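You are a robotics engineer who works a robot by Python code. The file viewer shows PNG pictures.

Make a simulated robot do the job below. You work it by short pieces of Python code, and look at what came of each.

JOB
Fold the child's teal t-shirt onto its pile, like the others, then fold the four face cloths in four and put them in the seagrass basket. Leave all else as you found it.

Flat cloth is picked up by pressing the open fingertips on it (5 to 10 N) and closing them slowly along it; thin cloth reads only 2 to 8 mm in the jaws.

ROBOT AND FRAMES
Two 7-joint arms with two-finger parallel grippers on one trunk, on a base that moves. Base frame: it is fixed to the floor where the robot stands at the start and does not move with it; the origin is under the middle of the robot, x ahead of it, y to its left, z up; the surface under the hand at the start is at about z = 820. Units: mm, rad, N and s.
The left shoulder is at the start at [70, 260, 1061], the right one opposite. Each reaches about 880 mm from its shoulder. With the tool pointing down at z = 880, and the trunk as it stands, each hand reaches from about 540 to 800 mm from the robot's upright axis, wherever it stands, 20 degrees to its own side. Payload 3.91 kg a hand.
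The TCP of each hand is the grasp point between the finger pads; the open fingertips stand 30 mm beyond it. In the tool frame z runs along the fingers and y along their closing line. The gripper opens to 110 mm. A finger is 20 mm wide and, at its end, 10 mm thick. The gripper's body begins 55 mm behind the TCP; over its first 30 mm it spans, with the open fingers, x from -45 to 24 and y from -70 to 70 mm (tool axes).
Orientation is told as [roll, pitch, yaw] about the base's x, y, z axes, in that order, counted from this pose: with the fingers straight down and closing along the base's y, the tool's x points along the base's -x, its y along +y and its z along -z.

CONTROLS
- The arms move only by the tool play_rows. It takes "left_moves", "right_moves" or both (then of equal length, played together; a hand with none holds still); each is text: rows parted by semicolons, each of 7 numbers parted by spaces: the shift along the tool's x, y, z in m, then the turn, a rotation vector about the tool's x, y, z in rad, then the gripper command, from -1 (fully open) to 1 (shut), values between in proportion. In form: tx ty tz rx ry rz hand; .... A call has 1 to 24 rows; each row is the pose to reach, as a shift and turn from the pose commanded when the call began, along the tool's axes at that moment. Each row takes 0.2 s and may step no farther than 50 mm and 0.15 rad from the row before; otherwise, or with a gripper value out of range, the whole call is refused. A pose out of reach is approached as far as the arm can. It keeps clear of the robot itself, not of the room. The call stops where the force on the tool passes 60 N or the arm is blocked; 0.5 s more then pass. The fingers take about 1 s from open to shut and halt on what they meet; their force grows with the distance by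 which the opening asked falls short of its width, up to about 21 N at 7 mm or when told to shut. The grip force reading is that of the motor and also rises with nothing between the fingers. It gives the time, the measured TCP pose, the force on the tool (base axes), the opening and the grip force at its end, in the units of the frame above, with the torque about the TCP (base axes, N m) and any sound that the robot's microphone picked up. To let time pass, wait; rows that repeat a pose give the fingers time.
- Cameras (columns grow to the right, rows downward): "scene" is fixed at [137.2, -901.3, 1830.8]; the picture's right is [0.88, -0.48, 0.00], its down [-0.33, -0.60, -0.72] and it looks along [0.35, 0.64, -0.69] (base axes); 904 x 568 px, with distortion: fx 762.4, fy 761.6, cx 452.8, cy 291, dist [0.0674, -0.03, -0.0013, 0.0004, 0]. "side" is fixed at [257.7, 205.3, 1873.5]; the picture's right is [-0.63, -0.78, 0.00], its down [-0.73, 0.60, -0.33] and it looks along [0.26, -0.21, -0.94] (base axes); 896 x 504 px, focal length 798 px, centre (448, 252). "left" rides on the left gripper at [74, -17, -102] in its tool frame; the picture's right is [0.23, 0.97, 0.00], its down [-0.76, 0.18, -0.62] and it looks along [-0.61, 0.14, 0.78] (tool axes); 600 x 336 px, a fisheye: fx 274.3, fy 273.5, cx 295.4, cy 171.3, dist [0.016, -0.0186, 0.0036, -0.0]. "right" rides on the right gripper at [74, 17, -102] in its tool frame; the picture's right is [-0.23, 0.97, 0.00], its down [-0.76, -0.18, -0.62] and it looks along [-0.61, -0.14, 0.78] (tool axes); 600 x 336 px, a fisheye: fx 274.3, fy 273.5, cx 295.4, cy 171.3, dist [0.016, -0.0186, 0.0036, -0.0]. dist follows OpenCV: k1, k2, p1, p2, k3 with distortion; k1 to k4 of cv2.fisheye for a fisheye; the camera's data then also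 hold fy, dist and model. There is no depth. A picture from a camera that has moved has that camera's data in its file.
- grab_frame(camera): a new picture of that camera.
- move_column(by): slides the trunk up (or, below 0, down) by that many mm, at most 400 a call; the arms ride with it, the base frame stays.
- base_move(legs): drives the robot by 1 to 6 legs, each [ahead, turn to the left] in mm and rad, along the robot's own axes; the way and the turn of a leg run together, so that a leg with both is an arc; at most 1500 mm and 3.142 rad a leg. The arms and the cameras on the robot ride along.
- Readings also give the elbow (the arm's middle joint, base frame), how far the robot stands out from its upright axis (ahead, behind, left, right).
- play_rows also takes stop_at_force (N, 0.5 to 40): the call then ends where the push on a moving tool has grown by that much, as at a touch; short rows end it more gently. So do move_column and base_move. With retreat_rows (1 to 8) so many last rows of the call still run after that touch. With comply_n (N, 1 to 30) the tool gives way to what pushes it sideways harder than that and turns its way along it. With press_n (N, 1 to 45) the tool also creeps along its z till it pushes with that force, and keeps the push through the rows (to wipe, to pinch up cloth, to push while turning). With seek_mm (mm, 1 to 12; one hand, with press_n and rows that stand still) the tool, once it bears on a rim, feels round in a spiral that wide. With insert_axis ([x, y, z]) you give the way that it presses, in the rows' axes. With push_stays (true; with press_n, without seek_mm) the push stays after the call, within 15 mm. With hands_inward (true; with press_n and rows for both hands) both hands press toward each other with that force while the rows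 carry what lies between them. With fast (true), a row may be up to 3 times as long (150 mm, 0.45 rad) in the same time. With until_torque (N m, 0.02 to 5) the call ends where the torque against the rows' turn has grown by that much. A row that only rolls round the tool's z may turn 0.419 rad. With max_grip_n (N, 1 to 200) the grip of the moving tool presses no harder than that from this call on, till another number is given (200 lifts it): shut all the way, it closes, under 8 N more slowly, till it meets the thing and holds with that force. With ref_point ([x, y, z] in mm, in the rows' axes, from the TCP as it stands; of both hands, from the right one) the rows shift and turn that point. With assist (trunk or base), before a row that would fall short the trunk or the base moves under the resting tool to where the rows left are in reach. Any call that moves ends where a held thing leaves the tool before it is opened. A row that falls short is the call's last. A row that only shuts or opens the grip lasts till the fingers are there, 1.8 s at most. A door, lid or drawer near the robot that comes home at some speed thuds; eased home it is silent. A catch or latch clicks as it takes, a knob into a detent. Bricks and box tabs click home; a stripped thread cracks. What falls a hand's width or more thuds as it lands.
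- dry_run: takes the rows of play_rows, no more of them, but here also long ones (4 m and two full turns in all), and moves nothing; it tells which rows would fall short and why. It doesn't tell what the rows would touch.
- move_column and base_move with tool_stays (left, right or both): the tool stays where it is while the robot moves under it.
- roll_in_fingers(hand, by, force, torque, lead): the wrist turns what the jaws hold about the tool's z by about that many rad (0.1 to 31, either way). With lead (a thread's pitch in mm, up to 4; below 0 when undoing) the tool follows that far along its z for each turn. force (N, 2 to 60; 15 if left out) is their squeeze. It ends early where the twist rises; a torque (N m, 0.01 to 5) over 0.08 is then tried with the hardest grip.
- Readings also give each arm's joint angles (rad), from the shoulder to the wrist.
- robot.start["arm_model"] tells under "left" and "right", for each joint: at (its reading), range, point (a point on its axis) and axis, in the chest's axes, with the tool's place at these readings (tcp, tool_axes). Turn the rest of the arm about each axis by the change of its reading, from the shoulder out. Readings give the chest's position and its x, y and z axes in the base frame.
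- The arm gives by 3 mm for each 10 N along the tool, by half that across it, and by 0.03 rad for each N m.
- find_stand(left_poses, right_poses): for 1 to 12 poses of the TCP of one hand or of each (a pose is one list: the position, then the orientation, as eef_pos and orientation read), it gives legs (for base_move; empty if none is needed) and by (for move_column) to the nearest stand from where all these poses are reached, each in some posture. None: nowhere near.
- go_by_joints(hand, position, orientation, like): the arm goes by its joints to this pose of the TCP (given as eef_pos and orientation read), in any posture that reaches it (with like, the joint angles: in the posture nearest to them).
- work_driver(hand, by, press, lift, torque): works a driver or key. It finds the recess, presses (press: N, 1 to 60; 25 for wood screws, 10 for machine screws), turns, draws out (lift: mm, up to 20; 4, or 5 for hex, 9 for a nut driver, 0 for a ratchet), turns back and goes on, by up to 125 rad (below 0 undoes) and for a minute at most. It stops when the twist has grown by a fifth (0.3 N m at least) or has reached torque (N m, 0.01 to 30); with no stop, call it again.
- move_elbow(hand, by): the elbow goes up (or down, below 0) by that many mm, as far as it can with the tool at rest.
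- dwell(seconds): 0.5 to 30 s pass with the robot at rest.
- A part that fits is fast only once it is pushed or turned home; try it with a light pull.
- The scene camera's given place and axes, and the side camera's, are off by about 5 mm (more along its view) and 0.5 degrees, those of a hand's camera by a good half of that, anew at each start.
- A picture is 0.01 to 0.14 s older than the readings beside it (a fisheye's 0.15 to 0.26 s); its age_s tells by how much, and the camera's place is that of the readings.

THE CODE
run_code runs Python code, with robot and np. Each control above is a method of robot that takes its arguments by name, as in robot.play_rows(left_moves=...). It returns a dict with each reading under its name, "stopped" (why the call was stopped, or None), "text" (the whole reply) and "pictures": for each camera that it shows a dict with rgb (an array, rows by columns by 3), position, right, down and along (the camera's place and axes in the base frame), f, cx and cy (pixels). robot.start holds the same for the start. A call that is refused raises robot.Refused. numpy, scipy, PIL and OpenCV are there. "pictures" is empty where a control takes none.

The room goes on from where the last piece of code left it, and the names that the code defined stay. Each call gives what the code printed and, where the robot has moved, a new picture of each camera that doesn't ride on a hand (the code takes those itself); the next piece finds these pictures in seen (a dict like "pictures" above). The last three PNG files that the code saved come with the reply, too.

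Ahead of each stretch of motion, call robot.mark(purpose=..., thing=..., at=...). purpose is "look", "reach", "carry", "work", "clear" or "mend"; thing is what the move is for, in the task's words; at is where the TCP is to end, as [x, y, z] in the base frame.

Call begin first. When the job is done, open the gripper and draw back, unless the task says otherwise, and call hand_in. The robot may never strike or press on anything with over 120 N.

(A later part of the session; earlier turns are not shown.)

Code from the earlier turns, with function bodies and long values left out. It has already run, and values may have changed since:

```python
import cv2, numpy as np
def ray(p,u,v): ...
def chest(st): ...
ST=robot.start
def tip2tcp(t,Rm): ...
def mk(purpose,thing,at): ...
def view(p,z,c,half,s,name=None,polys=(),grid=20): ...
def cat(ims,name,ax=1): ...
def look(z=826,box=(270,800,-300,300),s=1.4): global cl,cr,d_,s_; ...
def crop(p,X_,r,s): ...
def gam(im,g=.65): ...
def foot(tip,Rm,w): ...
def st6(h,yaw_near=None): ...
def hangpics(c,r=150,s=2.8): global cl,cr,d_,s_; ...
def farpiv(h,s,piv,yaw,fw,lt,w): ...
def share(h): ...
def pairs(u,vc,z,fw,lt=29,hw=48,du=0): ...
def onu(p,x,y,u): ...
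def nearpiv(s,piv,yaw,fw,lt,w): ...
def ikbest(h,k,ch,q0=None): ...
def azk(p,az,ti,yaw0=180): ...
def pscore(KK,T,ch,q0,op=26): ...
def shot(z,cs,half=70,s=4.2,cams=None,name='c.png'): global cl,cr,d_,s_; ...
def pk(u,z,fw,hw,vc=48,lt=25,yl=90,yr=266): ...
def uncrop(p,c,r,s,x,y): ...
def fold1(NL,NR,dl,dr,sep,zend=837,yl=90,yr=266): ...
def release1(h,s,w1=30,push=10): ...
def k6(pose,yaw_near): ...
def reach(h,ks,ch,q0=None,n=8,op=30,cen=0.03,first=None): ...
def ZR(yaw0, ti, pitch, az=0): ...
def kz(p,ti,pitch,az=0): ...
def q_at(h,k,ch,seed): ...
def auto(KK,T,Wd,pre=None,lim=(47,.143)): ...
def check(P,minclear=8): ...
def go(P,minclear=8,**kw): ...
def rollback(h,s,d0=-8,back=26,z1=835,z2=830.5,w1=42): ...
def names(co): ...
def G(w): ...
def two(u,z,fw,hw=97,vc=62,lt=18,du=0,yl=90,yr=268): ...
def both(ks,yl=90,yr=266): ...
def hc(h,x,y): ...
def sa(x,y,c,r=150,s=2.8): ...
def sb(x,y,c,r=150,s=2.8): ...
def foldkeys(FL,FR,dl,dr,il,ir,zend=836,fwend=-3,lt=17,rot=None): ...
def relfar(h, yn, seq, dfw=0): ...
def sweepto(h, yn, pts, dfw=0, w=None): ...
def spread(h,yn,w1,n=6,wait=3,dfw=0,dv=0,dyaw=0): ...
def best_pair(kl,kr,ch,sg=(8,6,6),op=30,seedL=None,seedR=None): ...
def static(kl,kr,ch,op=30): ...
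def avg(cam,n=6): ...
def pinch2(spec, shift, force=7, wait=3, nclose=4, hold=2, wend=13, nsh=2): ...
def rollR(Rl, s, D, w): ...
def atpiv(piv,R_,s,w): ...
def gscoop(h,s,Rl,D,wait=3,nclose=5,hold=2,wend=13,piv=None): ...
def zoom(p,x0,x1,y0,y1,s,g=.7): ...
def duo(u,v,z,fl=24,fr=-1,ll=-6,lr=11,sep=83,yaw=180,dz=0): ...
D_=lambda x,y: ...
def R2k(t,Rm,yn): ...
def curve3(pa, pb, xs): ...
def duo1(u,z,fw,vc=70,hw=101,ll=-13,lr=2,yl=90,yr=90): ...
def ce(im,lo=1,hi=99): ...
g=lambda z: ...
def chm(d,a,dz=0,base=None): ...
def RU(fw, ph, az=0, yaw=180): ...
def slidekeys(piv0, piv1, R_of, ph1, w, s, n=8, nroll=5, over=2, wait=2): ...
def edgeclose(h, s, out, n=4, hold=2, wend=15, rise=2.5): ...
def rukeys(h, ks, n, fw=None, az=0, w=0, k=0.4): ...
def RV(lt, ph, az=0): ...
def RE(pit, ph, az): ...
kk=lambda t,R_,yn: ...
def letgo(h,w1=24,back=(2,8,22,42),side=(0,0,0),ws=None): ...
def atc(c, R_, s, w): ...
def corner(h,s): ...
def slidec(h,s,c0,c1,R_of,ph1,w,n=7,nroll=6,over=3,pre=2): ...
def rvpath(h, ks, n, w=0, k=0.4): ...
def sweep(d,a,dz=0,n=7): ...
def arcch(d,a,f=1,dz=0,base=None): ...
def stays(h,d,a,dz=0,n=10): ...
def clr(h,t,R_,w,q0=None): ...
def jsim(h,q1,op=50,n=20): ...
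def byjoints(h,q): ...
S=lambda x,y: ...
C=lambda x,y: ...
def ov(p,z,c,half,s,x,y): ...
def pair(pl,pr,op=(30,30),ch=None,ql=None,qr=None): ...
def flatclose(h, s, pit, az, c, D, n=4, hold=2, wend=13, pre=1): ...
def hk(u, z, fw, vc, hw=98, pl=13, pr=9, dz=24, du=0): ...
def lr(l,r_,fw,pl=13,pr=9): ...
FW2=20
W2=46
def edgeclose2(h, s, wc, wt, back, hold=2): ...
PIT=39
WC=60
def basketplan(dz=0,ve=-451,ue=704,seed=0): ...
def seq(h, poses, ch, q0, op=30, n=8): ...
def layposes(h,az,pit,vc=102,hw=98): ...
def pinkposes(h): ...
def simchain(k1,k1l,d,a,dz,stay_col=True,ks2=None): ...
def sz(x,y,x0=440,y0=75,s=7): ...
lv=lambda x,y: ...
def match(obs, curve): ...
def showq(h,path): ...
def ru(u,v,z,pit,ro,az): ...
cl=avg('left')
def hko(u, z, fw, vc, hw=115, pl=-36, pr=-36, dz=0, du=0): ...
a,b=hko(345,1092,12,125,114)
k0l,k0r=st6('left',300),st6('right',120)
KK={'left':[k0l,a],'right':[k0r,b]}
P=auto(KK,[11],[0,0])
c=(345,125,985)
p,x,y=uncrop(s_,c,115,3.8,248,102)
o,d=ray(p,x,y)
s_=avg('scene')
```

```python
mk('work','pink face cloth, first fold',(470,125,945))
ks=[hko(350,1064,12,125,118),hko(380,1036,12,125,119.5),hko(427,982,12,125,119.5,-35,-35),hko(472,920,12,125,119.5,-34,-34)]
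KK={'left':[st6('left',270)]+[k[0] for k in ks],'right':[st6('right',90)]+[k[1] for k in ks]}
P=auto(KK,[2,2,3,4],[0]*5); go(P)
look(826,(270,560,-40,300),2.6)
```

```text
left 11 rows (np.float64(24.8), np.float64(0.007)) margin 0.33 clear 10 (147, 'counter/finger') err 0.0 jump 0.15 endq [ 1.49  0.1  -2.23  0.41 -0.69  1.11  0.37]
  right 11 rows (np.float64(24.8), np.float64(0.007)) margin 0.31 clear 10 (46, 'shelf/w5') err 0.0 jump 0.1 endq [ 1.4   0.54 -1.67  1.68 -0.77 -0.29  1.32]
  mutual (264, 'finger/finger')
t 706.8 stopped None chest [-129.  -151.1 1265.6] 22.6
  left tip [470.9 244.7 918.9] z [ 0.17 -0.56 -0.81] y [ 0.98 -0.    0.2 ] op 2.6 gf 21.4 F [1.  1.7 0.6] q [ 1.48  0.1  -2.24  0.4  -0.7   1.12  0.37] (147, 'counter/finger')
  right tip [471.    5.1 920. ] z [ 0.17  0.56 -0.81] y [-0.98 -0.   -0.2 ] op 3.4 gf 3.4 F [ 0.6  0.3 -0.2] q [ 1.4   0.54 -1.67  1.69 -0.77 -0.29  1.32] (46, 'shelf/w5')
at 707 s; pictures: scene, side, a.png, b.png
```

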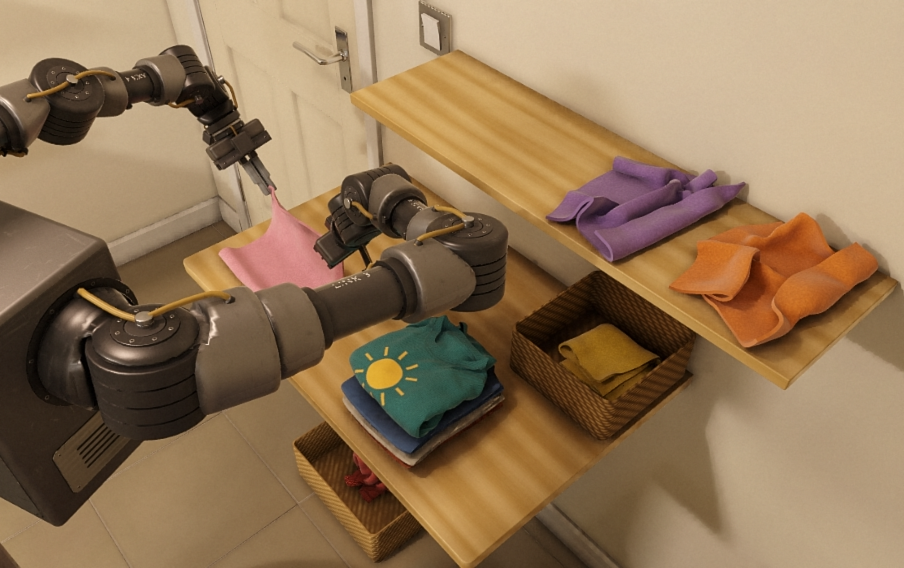

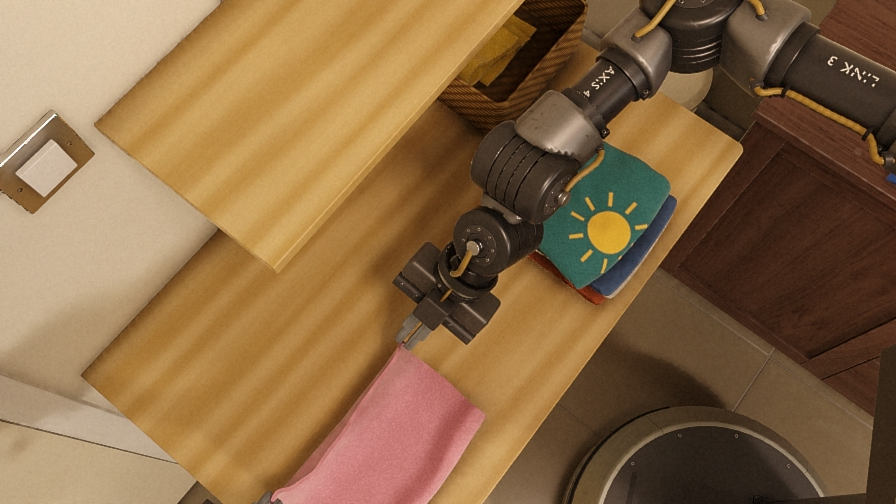

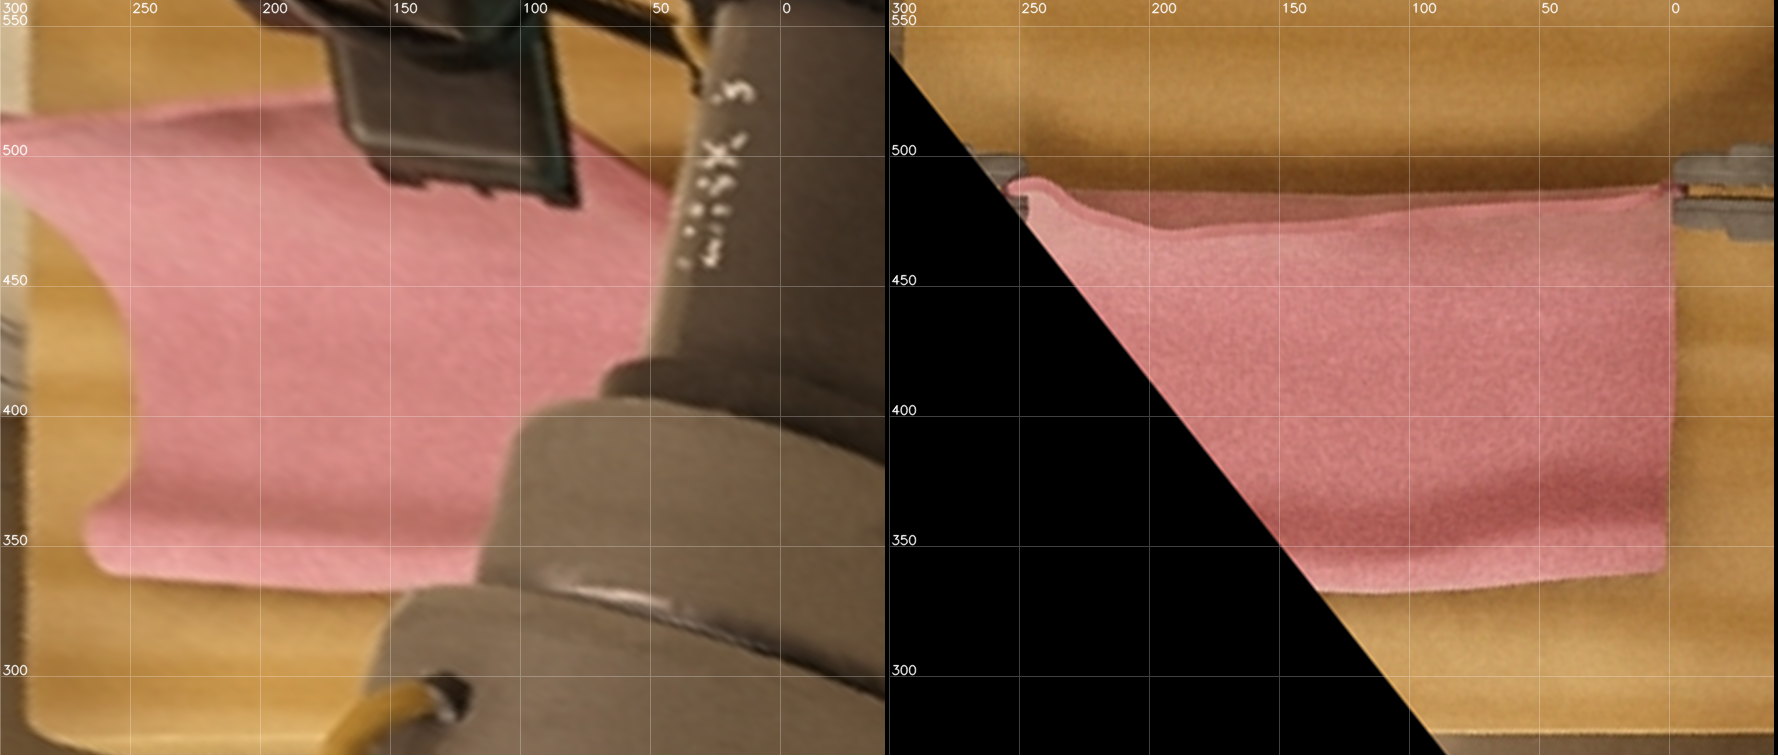

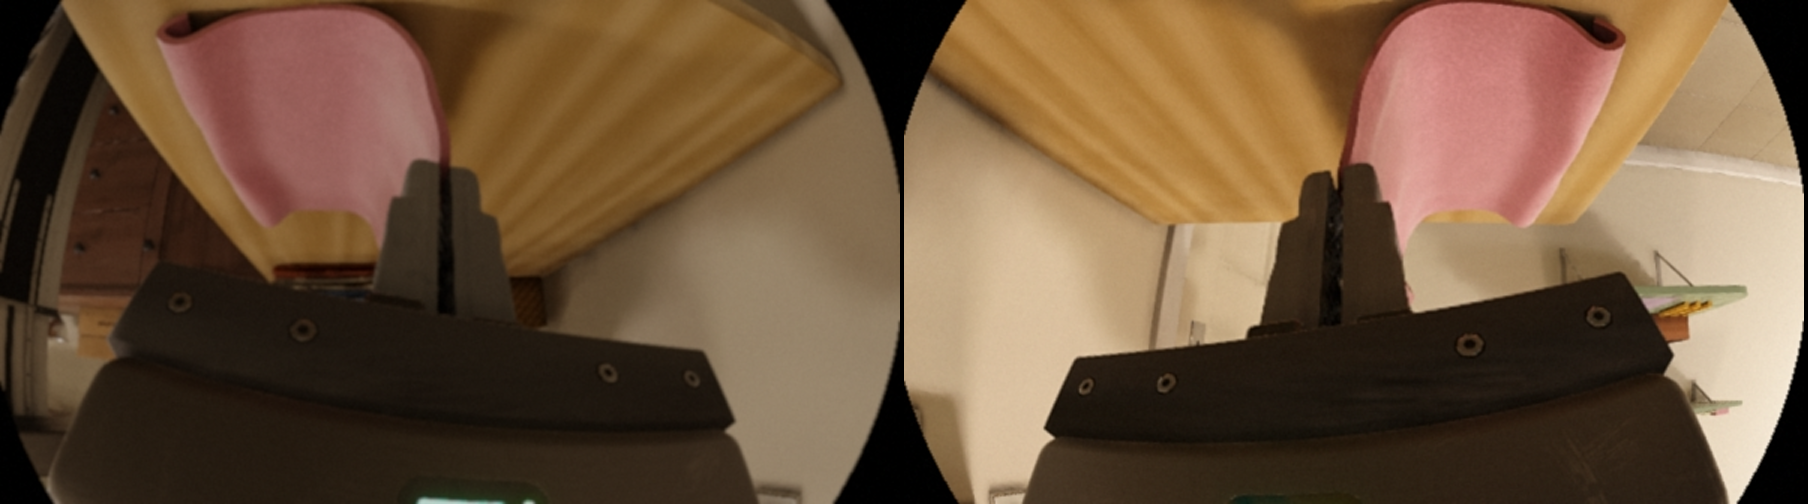

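```python
mk('mend','pink face cloth, hem rolled under',(450,125,1040))
ks=[hko(466,975,12,125,119.5,-34,-34),hko(455,1016,12,125,119.5,-34,-34)]
KK={'left':[st6('left',270)]+[k[0] for k in ks],'right':[st6('right',90)]+[k[1] for k in ks]}
P=auto(KK,[3,3],[0]*3); go(P)
look(826,(270,560,-40,300),2.6)
```

```text
left 6 rows (np.float64(20.5), np.float64(0.002)) margin 0.38 clear 0 (166, 'counter/finger') err 0.0 jump 0.07 endq [ 1.68  0.25 -2.02  0.73 -0.97  0.93  0.29]
  right 6 rows (np.float64(20.0), np.float64(0.002)) margin 0.52 clear 0 (48, 'shelf/w5') err 0.0 jump 0.04 endq [ 1.58  0.55 -1.61  1.83 -0.95 -0.23  1.54]
  mutual (267, 'finger/finger')
t 709.1 stopped None chest [-128.6 -151.1 1265.6] 22.6
  left tip [ 455.4  244.5 1015.8] z [ 0.17 -0.56 -0.81] y [ 0.98 -0.    0.21] op 2.6 gf 20.5 F [1.4 0.8 0.7] q [ 1.68  0.25 -2.02  0.73 -0.97  0.93  0.29] (211, 'shelf/body')
  right tip [ 455.8    5.5 1016.1] z [ 0.17  0.56 -0.81] y [-0.98 -0.   -0.2 ] op 3.4 gf 3.6 F [ 0.7  0.1 -0.4] q [ 1.56  0.56 -1.58  1.83 -0.98 -0.24  1.53] (58, 'shelf/body')
at 709 s; pictures: scene, side, a.png, b.png
```

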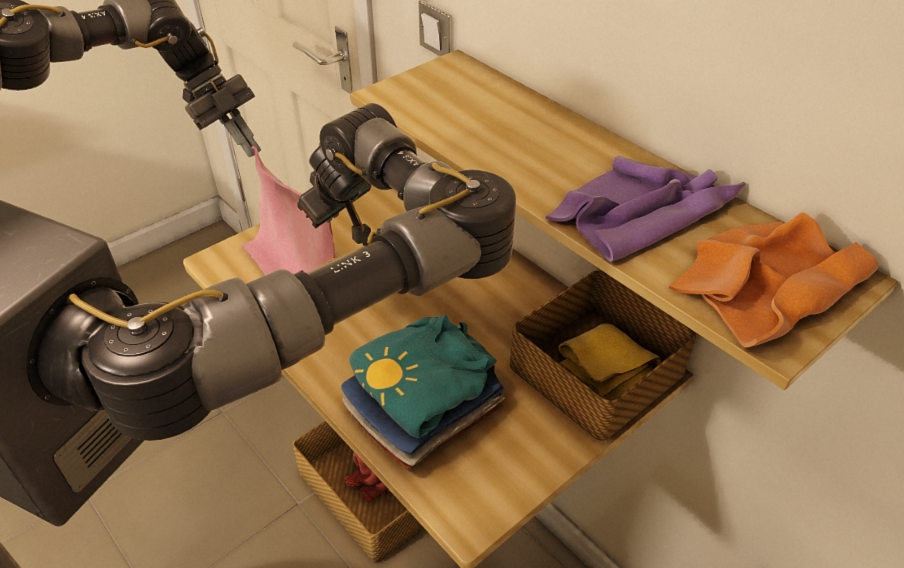

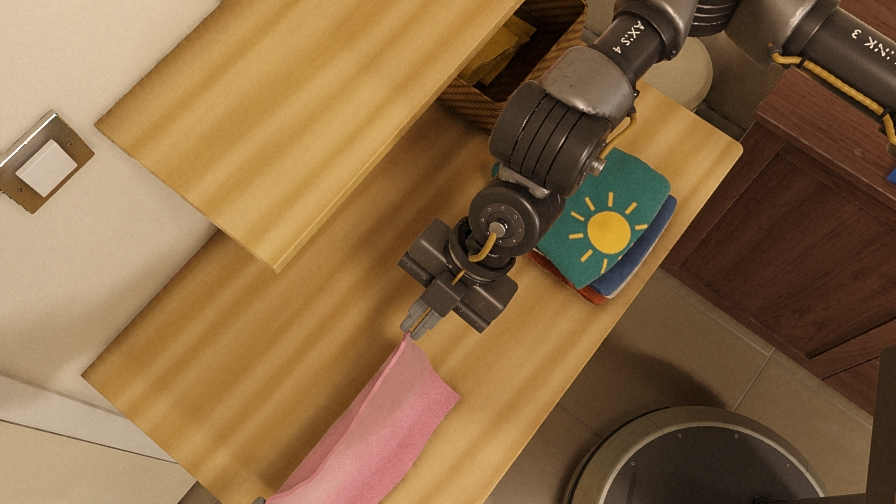

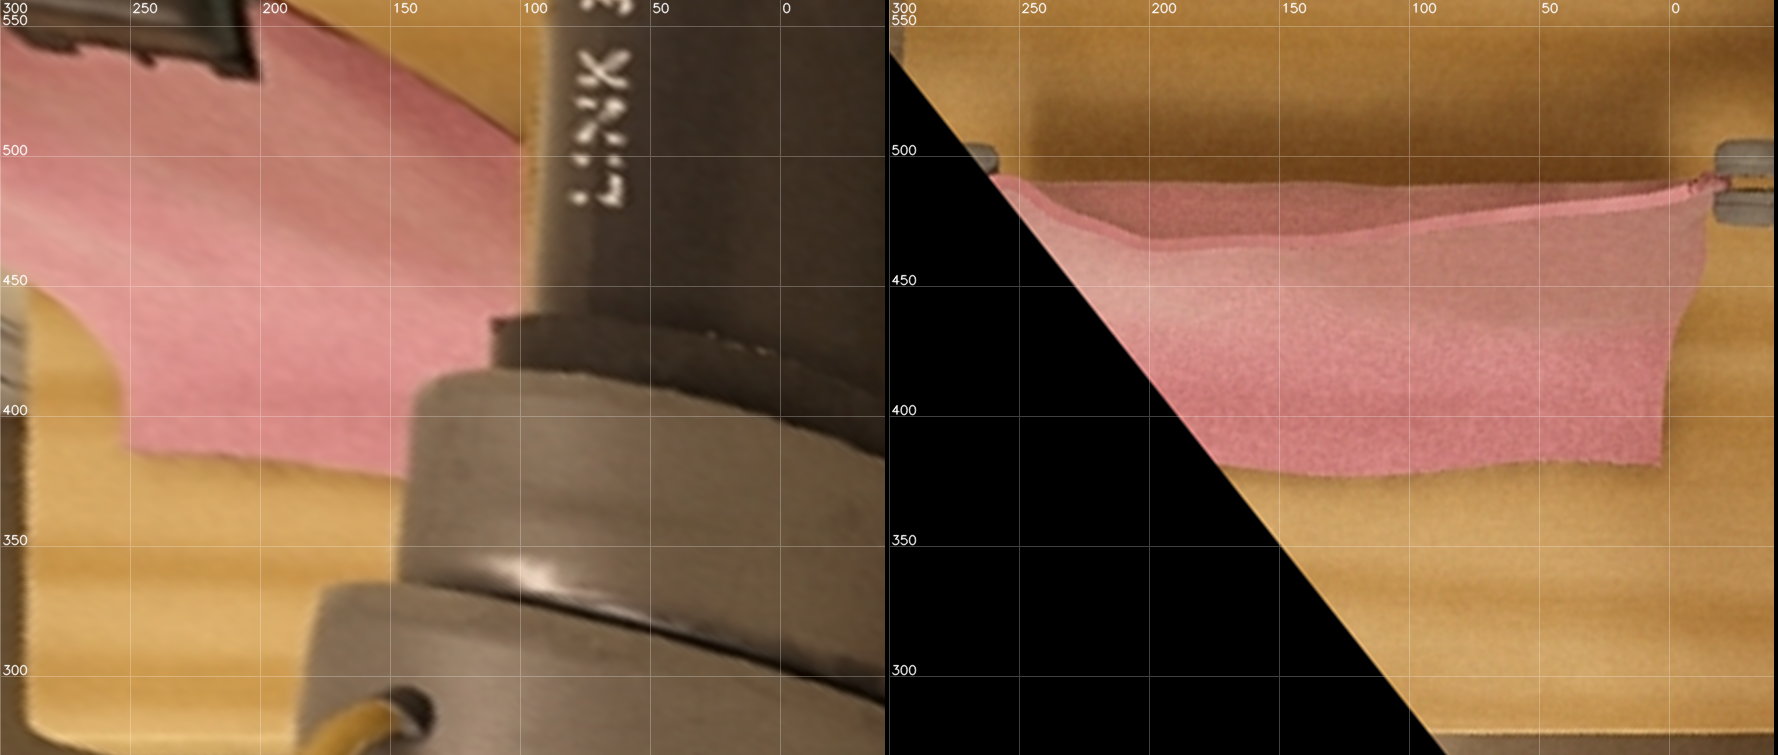

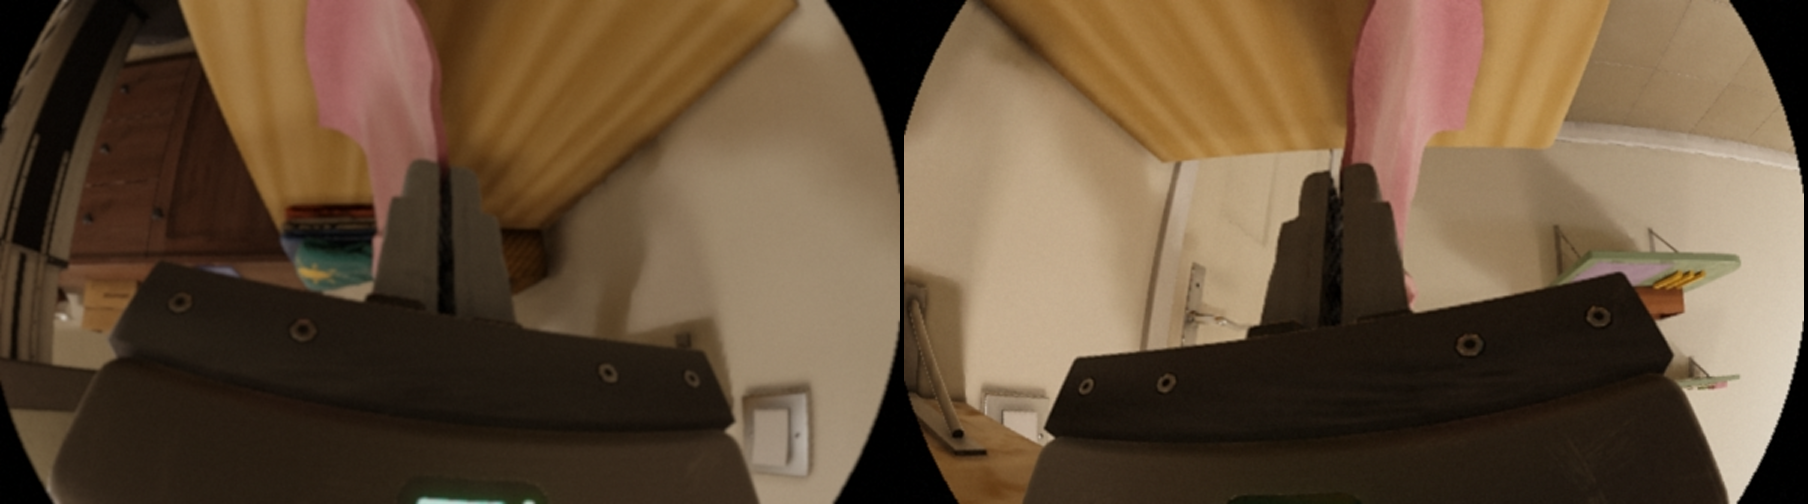

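```python
mk('work','pink face cloth, first fold',(470,125,950))
ks=[hko(470,975,12,125,119.5,-34,-34),hko(474,928,12,125,119.5,-33,-33)]
KK={'left':[st6('left',270)]+[k[0] for k in ks],'right':[st6('right',90)]+[k[1] for k in ks]}
P=auto(KK,[3,3],[0]*3); go(P)
look(826,(270,560,-40,300),2.6)
```

```text
left 6 rows (np.float64(16.2), np.float64(0.009)) margin 0.35 clear 5 (155, 'counter/finger') err 0.0 jump 0.07 endq [ 1.51  0.1  -2.22  0.43 -0.73  1.08  0.36]
  right 6 rows (np.float64(16.2), np.float64(0.009)) margin 0.52 clear 5 (44, 'shelf/w5') err 0.0 jump 0.04 endq [ 1.41  0.53 -1.65  1.68 -0.82 -0.28  1.34]
  mutual (266, 'finger/finger')
t 711.2 stopped None chest [-128.6 -151.4 1268.7] 22.6
  left tip [474.3 244.6 928. ] z [ 0.18 -0.54 -0.82] y [0.98 0.01 0.21] op 2.6 gf 21.3 F [1.  1.4 0.5] q [ 1.5   0.1  -2.22  0.42 -0.73  1.09  0.36] (157, 'counter/finger')
  right tip [474.    5.7 927.5] z [ 0.18  0.55 -0.82] y [-0.98  0.   -0.21] op 3.4 gf 3.1 F [ 0.5  0.2 -0.2] q [ 1.39  0.53 -1.64  1.68 -0.81 -0.3   1.32] (45, 'shelf/w5')
at 711 s; pictures: scene, side, a.png, b.png
```

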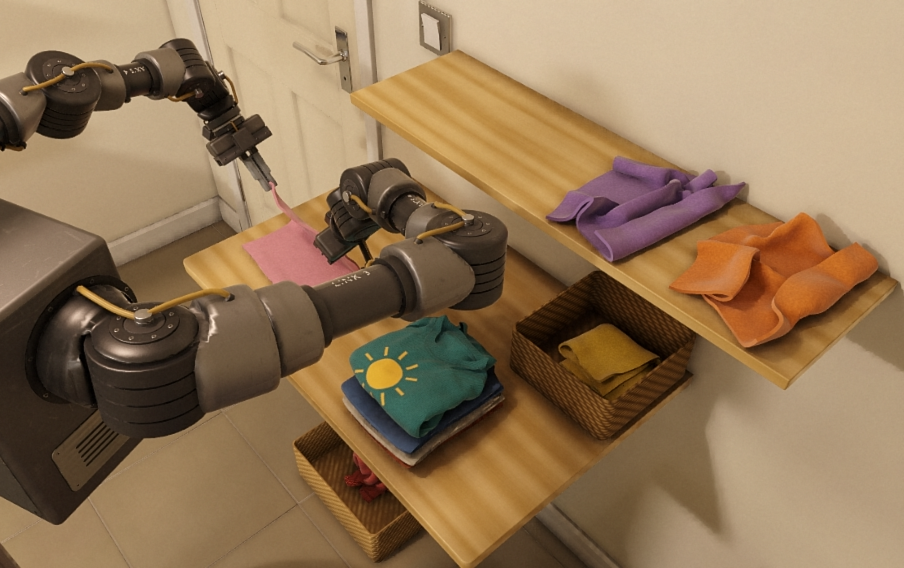

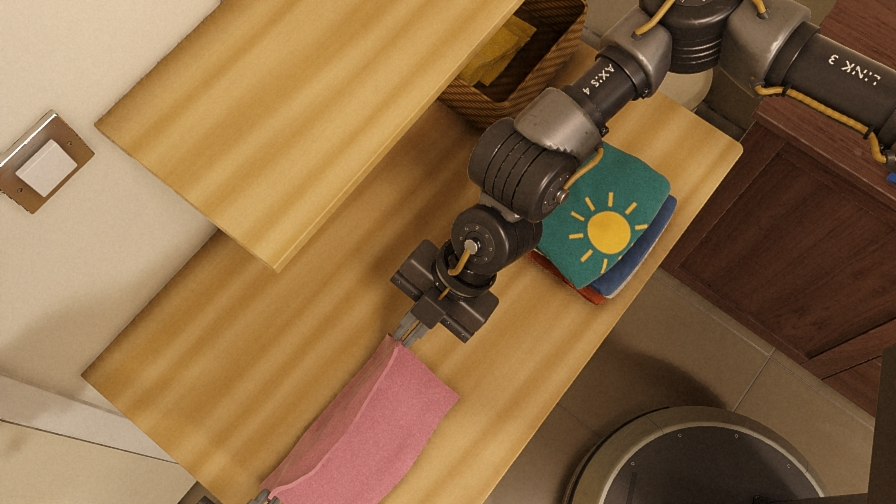

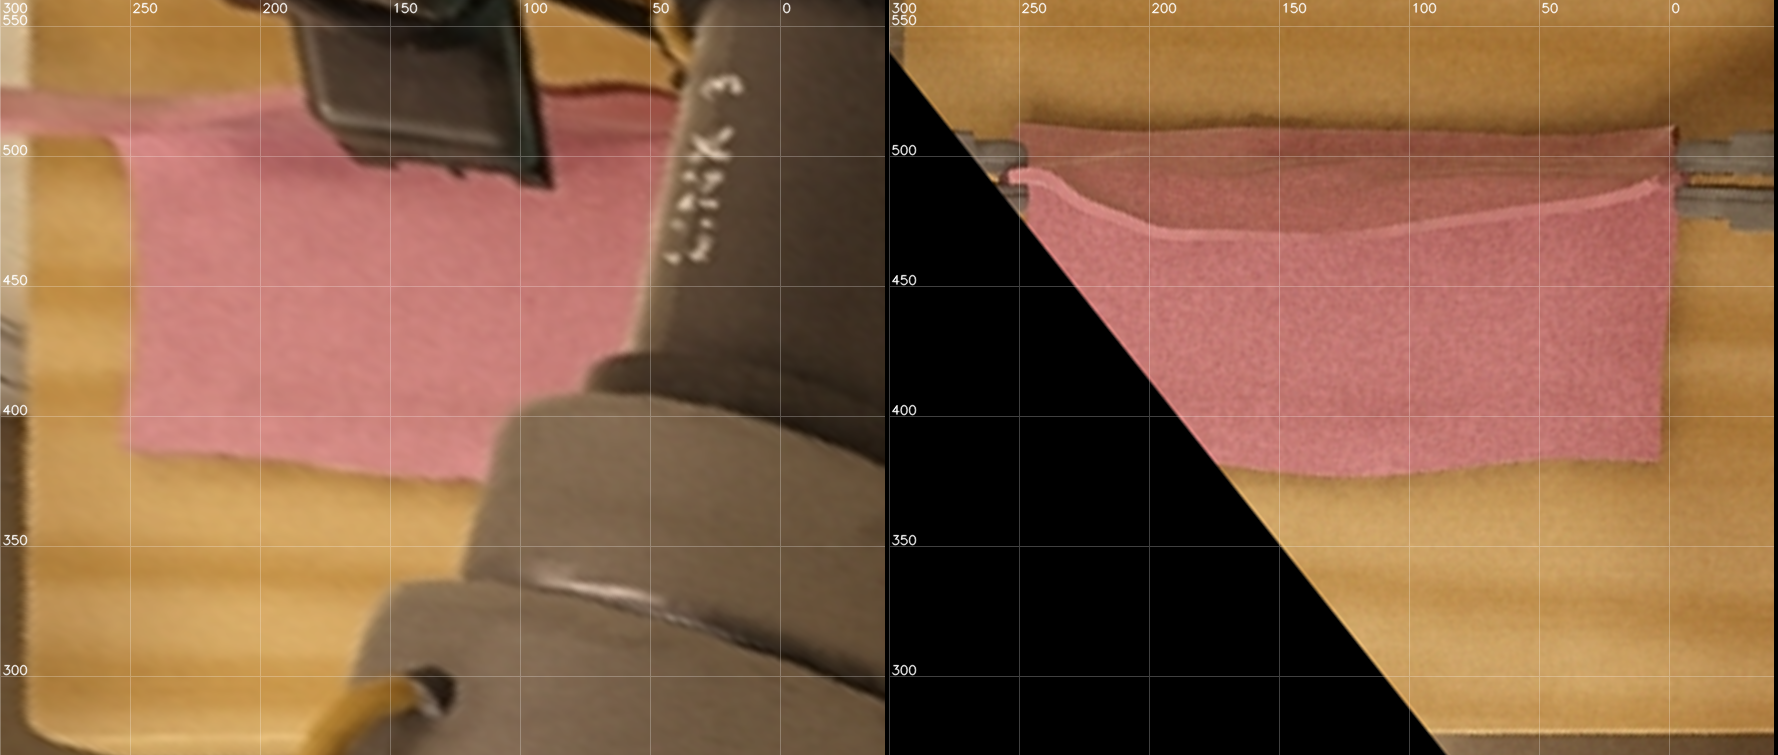

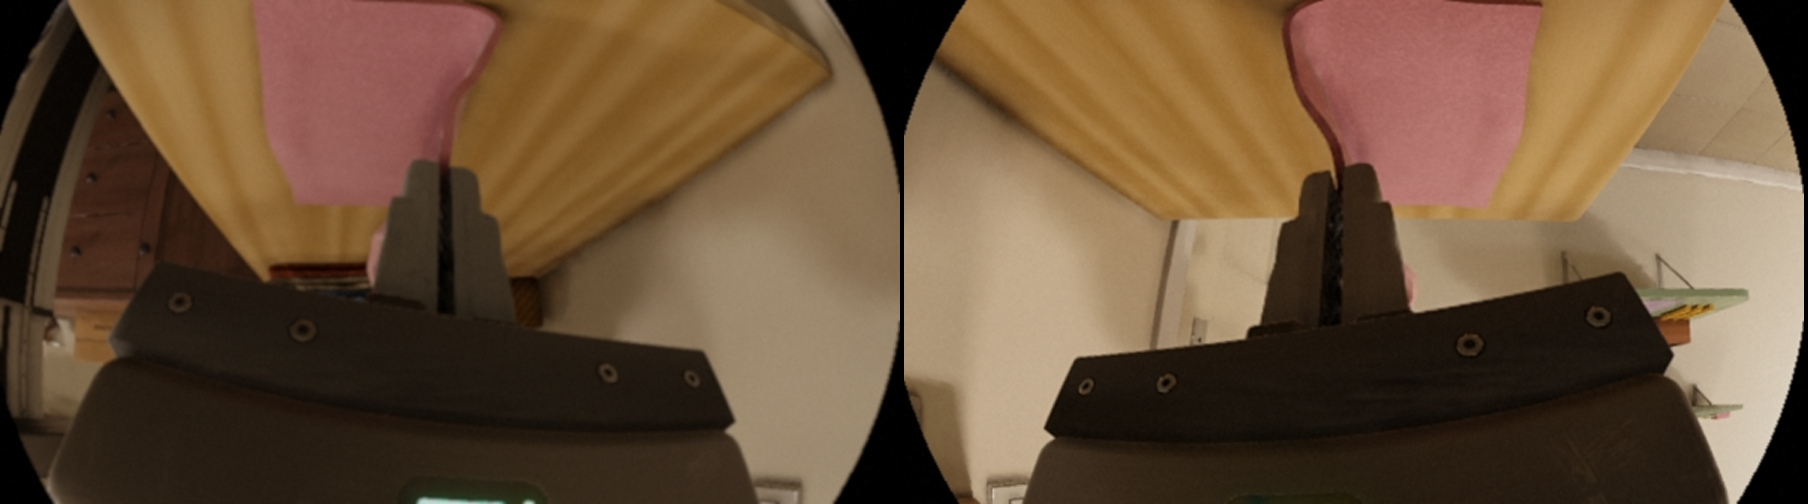

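```python
ks=[hko(448,908,15,126,119.5,-32,-32),hko(420,875,24,127,120,-31,-31),hko(403,839,31,127,120.5,-30,-30,du=-3)]
KK={'left':[st6('left',270)]+[k[0] for k in ks],'right':[st6('right',90)]+[k[1] for k in ks]}
P=auto(KK,[2,3,4],[0]*4); go(P)
look(828,(320,560,-40,300),2.6)
```

```text
left 9 rows (np.float64(17.6), np.float64(0.06)) margin 0.53 clear 8 (49, 'counter/body') err 0.0 jump 0.2 endq [ 1.22  0.6  -1.65  1.22 -0.61  0.26  0.09]
  right 9 rows (np.float64(17.2), np.float64(0.06)) margin 0.64 clear 5 (28, 'pile/cam') err 0.0 jump 0.11 endq [ 1.19  0.44 -1.82  1.87 -0.54 -0.95  1.15]
  mutual (259, 'body/body')
t 713.7 stopped None chest [-128.7 -151.  1266.4] 22.6
  left tip [402.2 248.  838.7] z [ 0.45 -0.5  -0.74] y [ 0.86 -0.    0.52] op 2.6 gf 20.6 F [1.3 1.  0.6] q [ 1.25  0.6  -1.72  1.24 -0.57  0.27  0.13] (49, 'counter/body')
  right tip [399.3   6.4 839.6] z [ 0.45  0.5  -0.74] y [-0.86 -0.   -0.52] op 3.4 gf 3.5 F [ 0.5  0.4 -0.1] q [ 1.22  0.44 -1.84  1.88 -0.56 -0.95  1.19] (29, 'pile/cam')
at 714 s; pictures: scene, side, a.png, b.png
```

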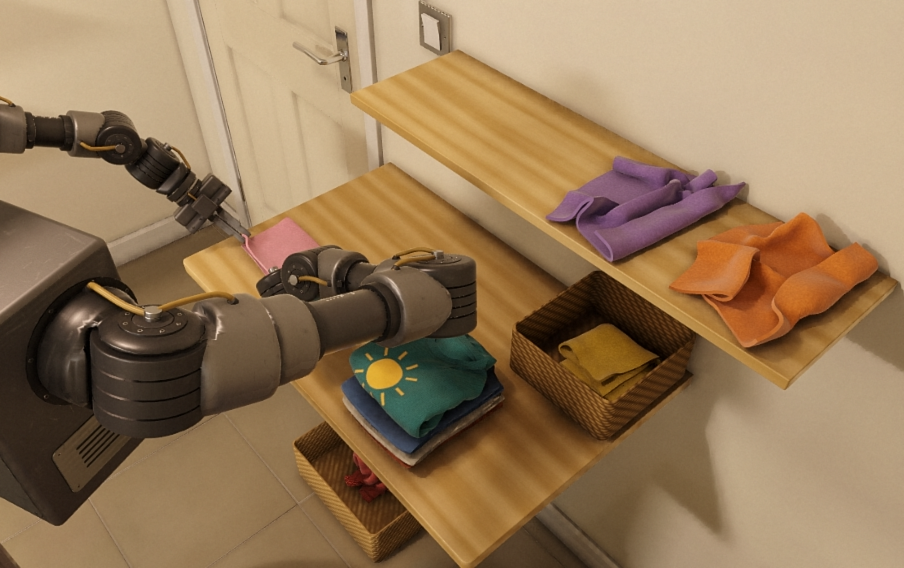

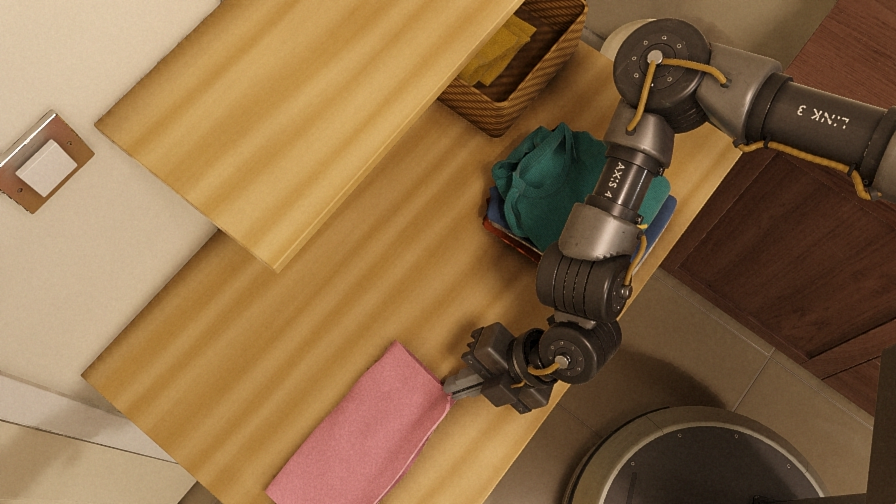

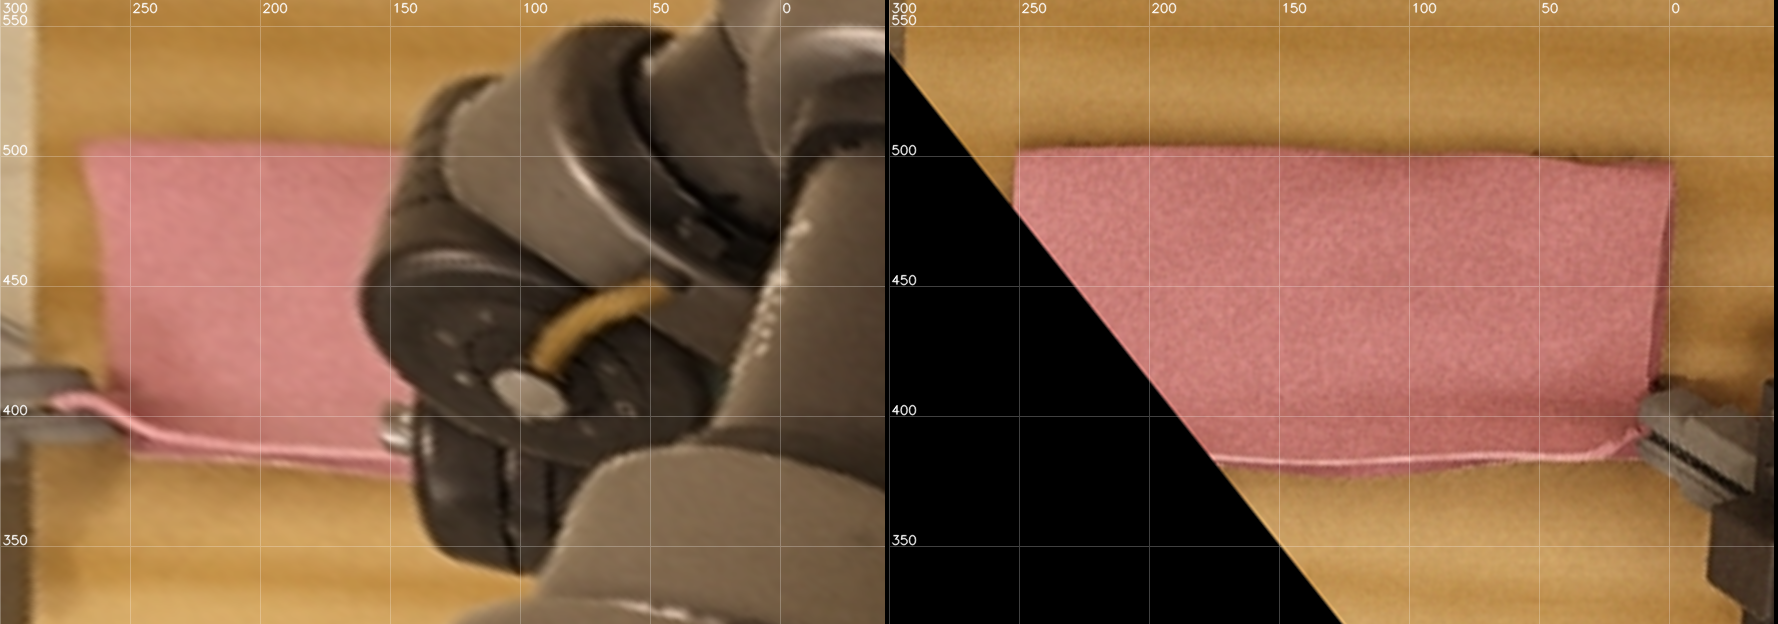

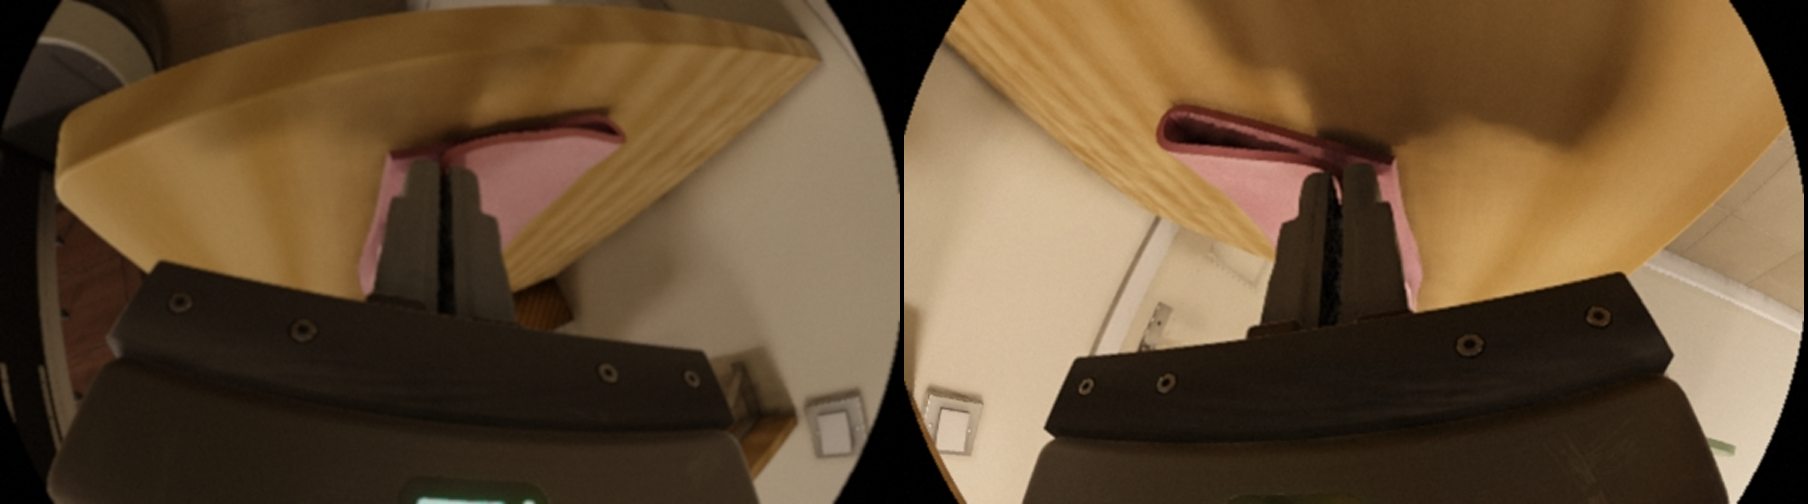

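```python
pre={'left':letgo('left',w1=22,back=(2,8,20,36),side=(0,-2,8)),'right':letgo('right',w1=22,back=(2,8,18,30),side=(0,8,14))}
kl=R2k(pre['left'][-1][0],pre['left'][-1][1],270); kr=R2k(pre['right'][-1][0],pre['right'][-1][1],90)
R2=RU(20,0,0); tpre=atc([440,220,828],R2,1,46)+[-3,0,45]
KK={'left':[kl,[400,262,895,240,27,-20],[425,248,892,200,22,-6],list(R2k(tpre,R2,180))],
    'right':[kr,[385,-30,930,125,28,28],[395,-95,975,175,26,26],[405,-160,990,226,24,28]]}
P=auto(KK,[4,4,4],{'left':[22,30,40,46],'right':[22,30,45,58]},pre=pre); print(len(P['left'])); check(P)
print(FW2,PIT,W2,WC)
```

```text
24
  left 24 rows (np.float64(18.4), np.float64(0.126)) margin 0.44 clear 0 (50, 'counter/body') err 0.0 jump 0.08 endq [ 1.61  0.26 -2.13  1.26 -0.78 -0.02 -0.9 ]
  right 24 rows (np.float64(17.5), np.float64(0.13)) margin 0.14 clear 3 (24, 'pile/cam') err 0.0 jump 0.16 endq [ 1.69  0.85 -1.86  2.38 -1.01 -0.59 -0.6 ]
  mutual (244, 'body/body')
20 39 46 60
at 714 s; pictures: none, as the robot has not moved
```

```python
KK['right']=[kr,[385,-25,925,122,28,28],[398,-85,970,162,25,26],[412,-150,990,200,22,26]]
P=auto(KK,[4,4,4],{'left':[22,30,40,46],'right':[22,30,45,58]},pre=pre)
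mk('clear','pink face cloth, folded once',tip2tcp(tpre,R2))
go(P)
look(828,(320,560,-40,300),2.6)
cat([gam(view(cl,828,(440,200),90,5,polys=foot(atc([440,220,828],R2,1,46),R2,46)),.8)],'c.png')
```

```text
left 21 rows (np.float64(18.4), np.float64(0.121)) margin 0.43 clear 0 (50, 'counter/body') err 0.0 jump 0.08 endq [ 1.61  0.25 -2.14  1.26 -0.77 -0.02 -0.89]
  right 21 rows (np.float64(15.7), np.float64(0.113)) margin 0.19 clear 3 (24, 'pile/cam') err 0.0 jump 0.15 endq [ 1.71  0.8  -1.85  2.32 -1.04 -0.52 -0.13]
  mutual (237, 'body/body')
t 718.7 stopped None chest [-128.5 -151.2 1265.7] 22.6
  left tip [447.4 242.9 876.5] z [ 0.35 -0.01 -0.94] y [-0.01 -1.    0.  ] op 45.6 gf 0.1 F [0.2 0.5 0.1] q [ 1.62  0.25 -2.17  1.27 -0.74 -0.   -0.88] (112, 'counter/finger')
  right tip [ 412.7 -150.4  989.2] z [ 0.34  0.41 -0.84] y [ 0.39 -0.88 -0.27] op 58.4 gf 0.1 F [0.3 0.  0.1] q [ 1.64  0.82 -1.76  2.32 -1.1  -0.52 -0.13] (93, 'shelf/cam')
at 719 s; pictures: scene, side, a.png, b.png, c.png
```

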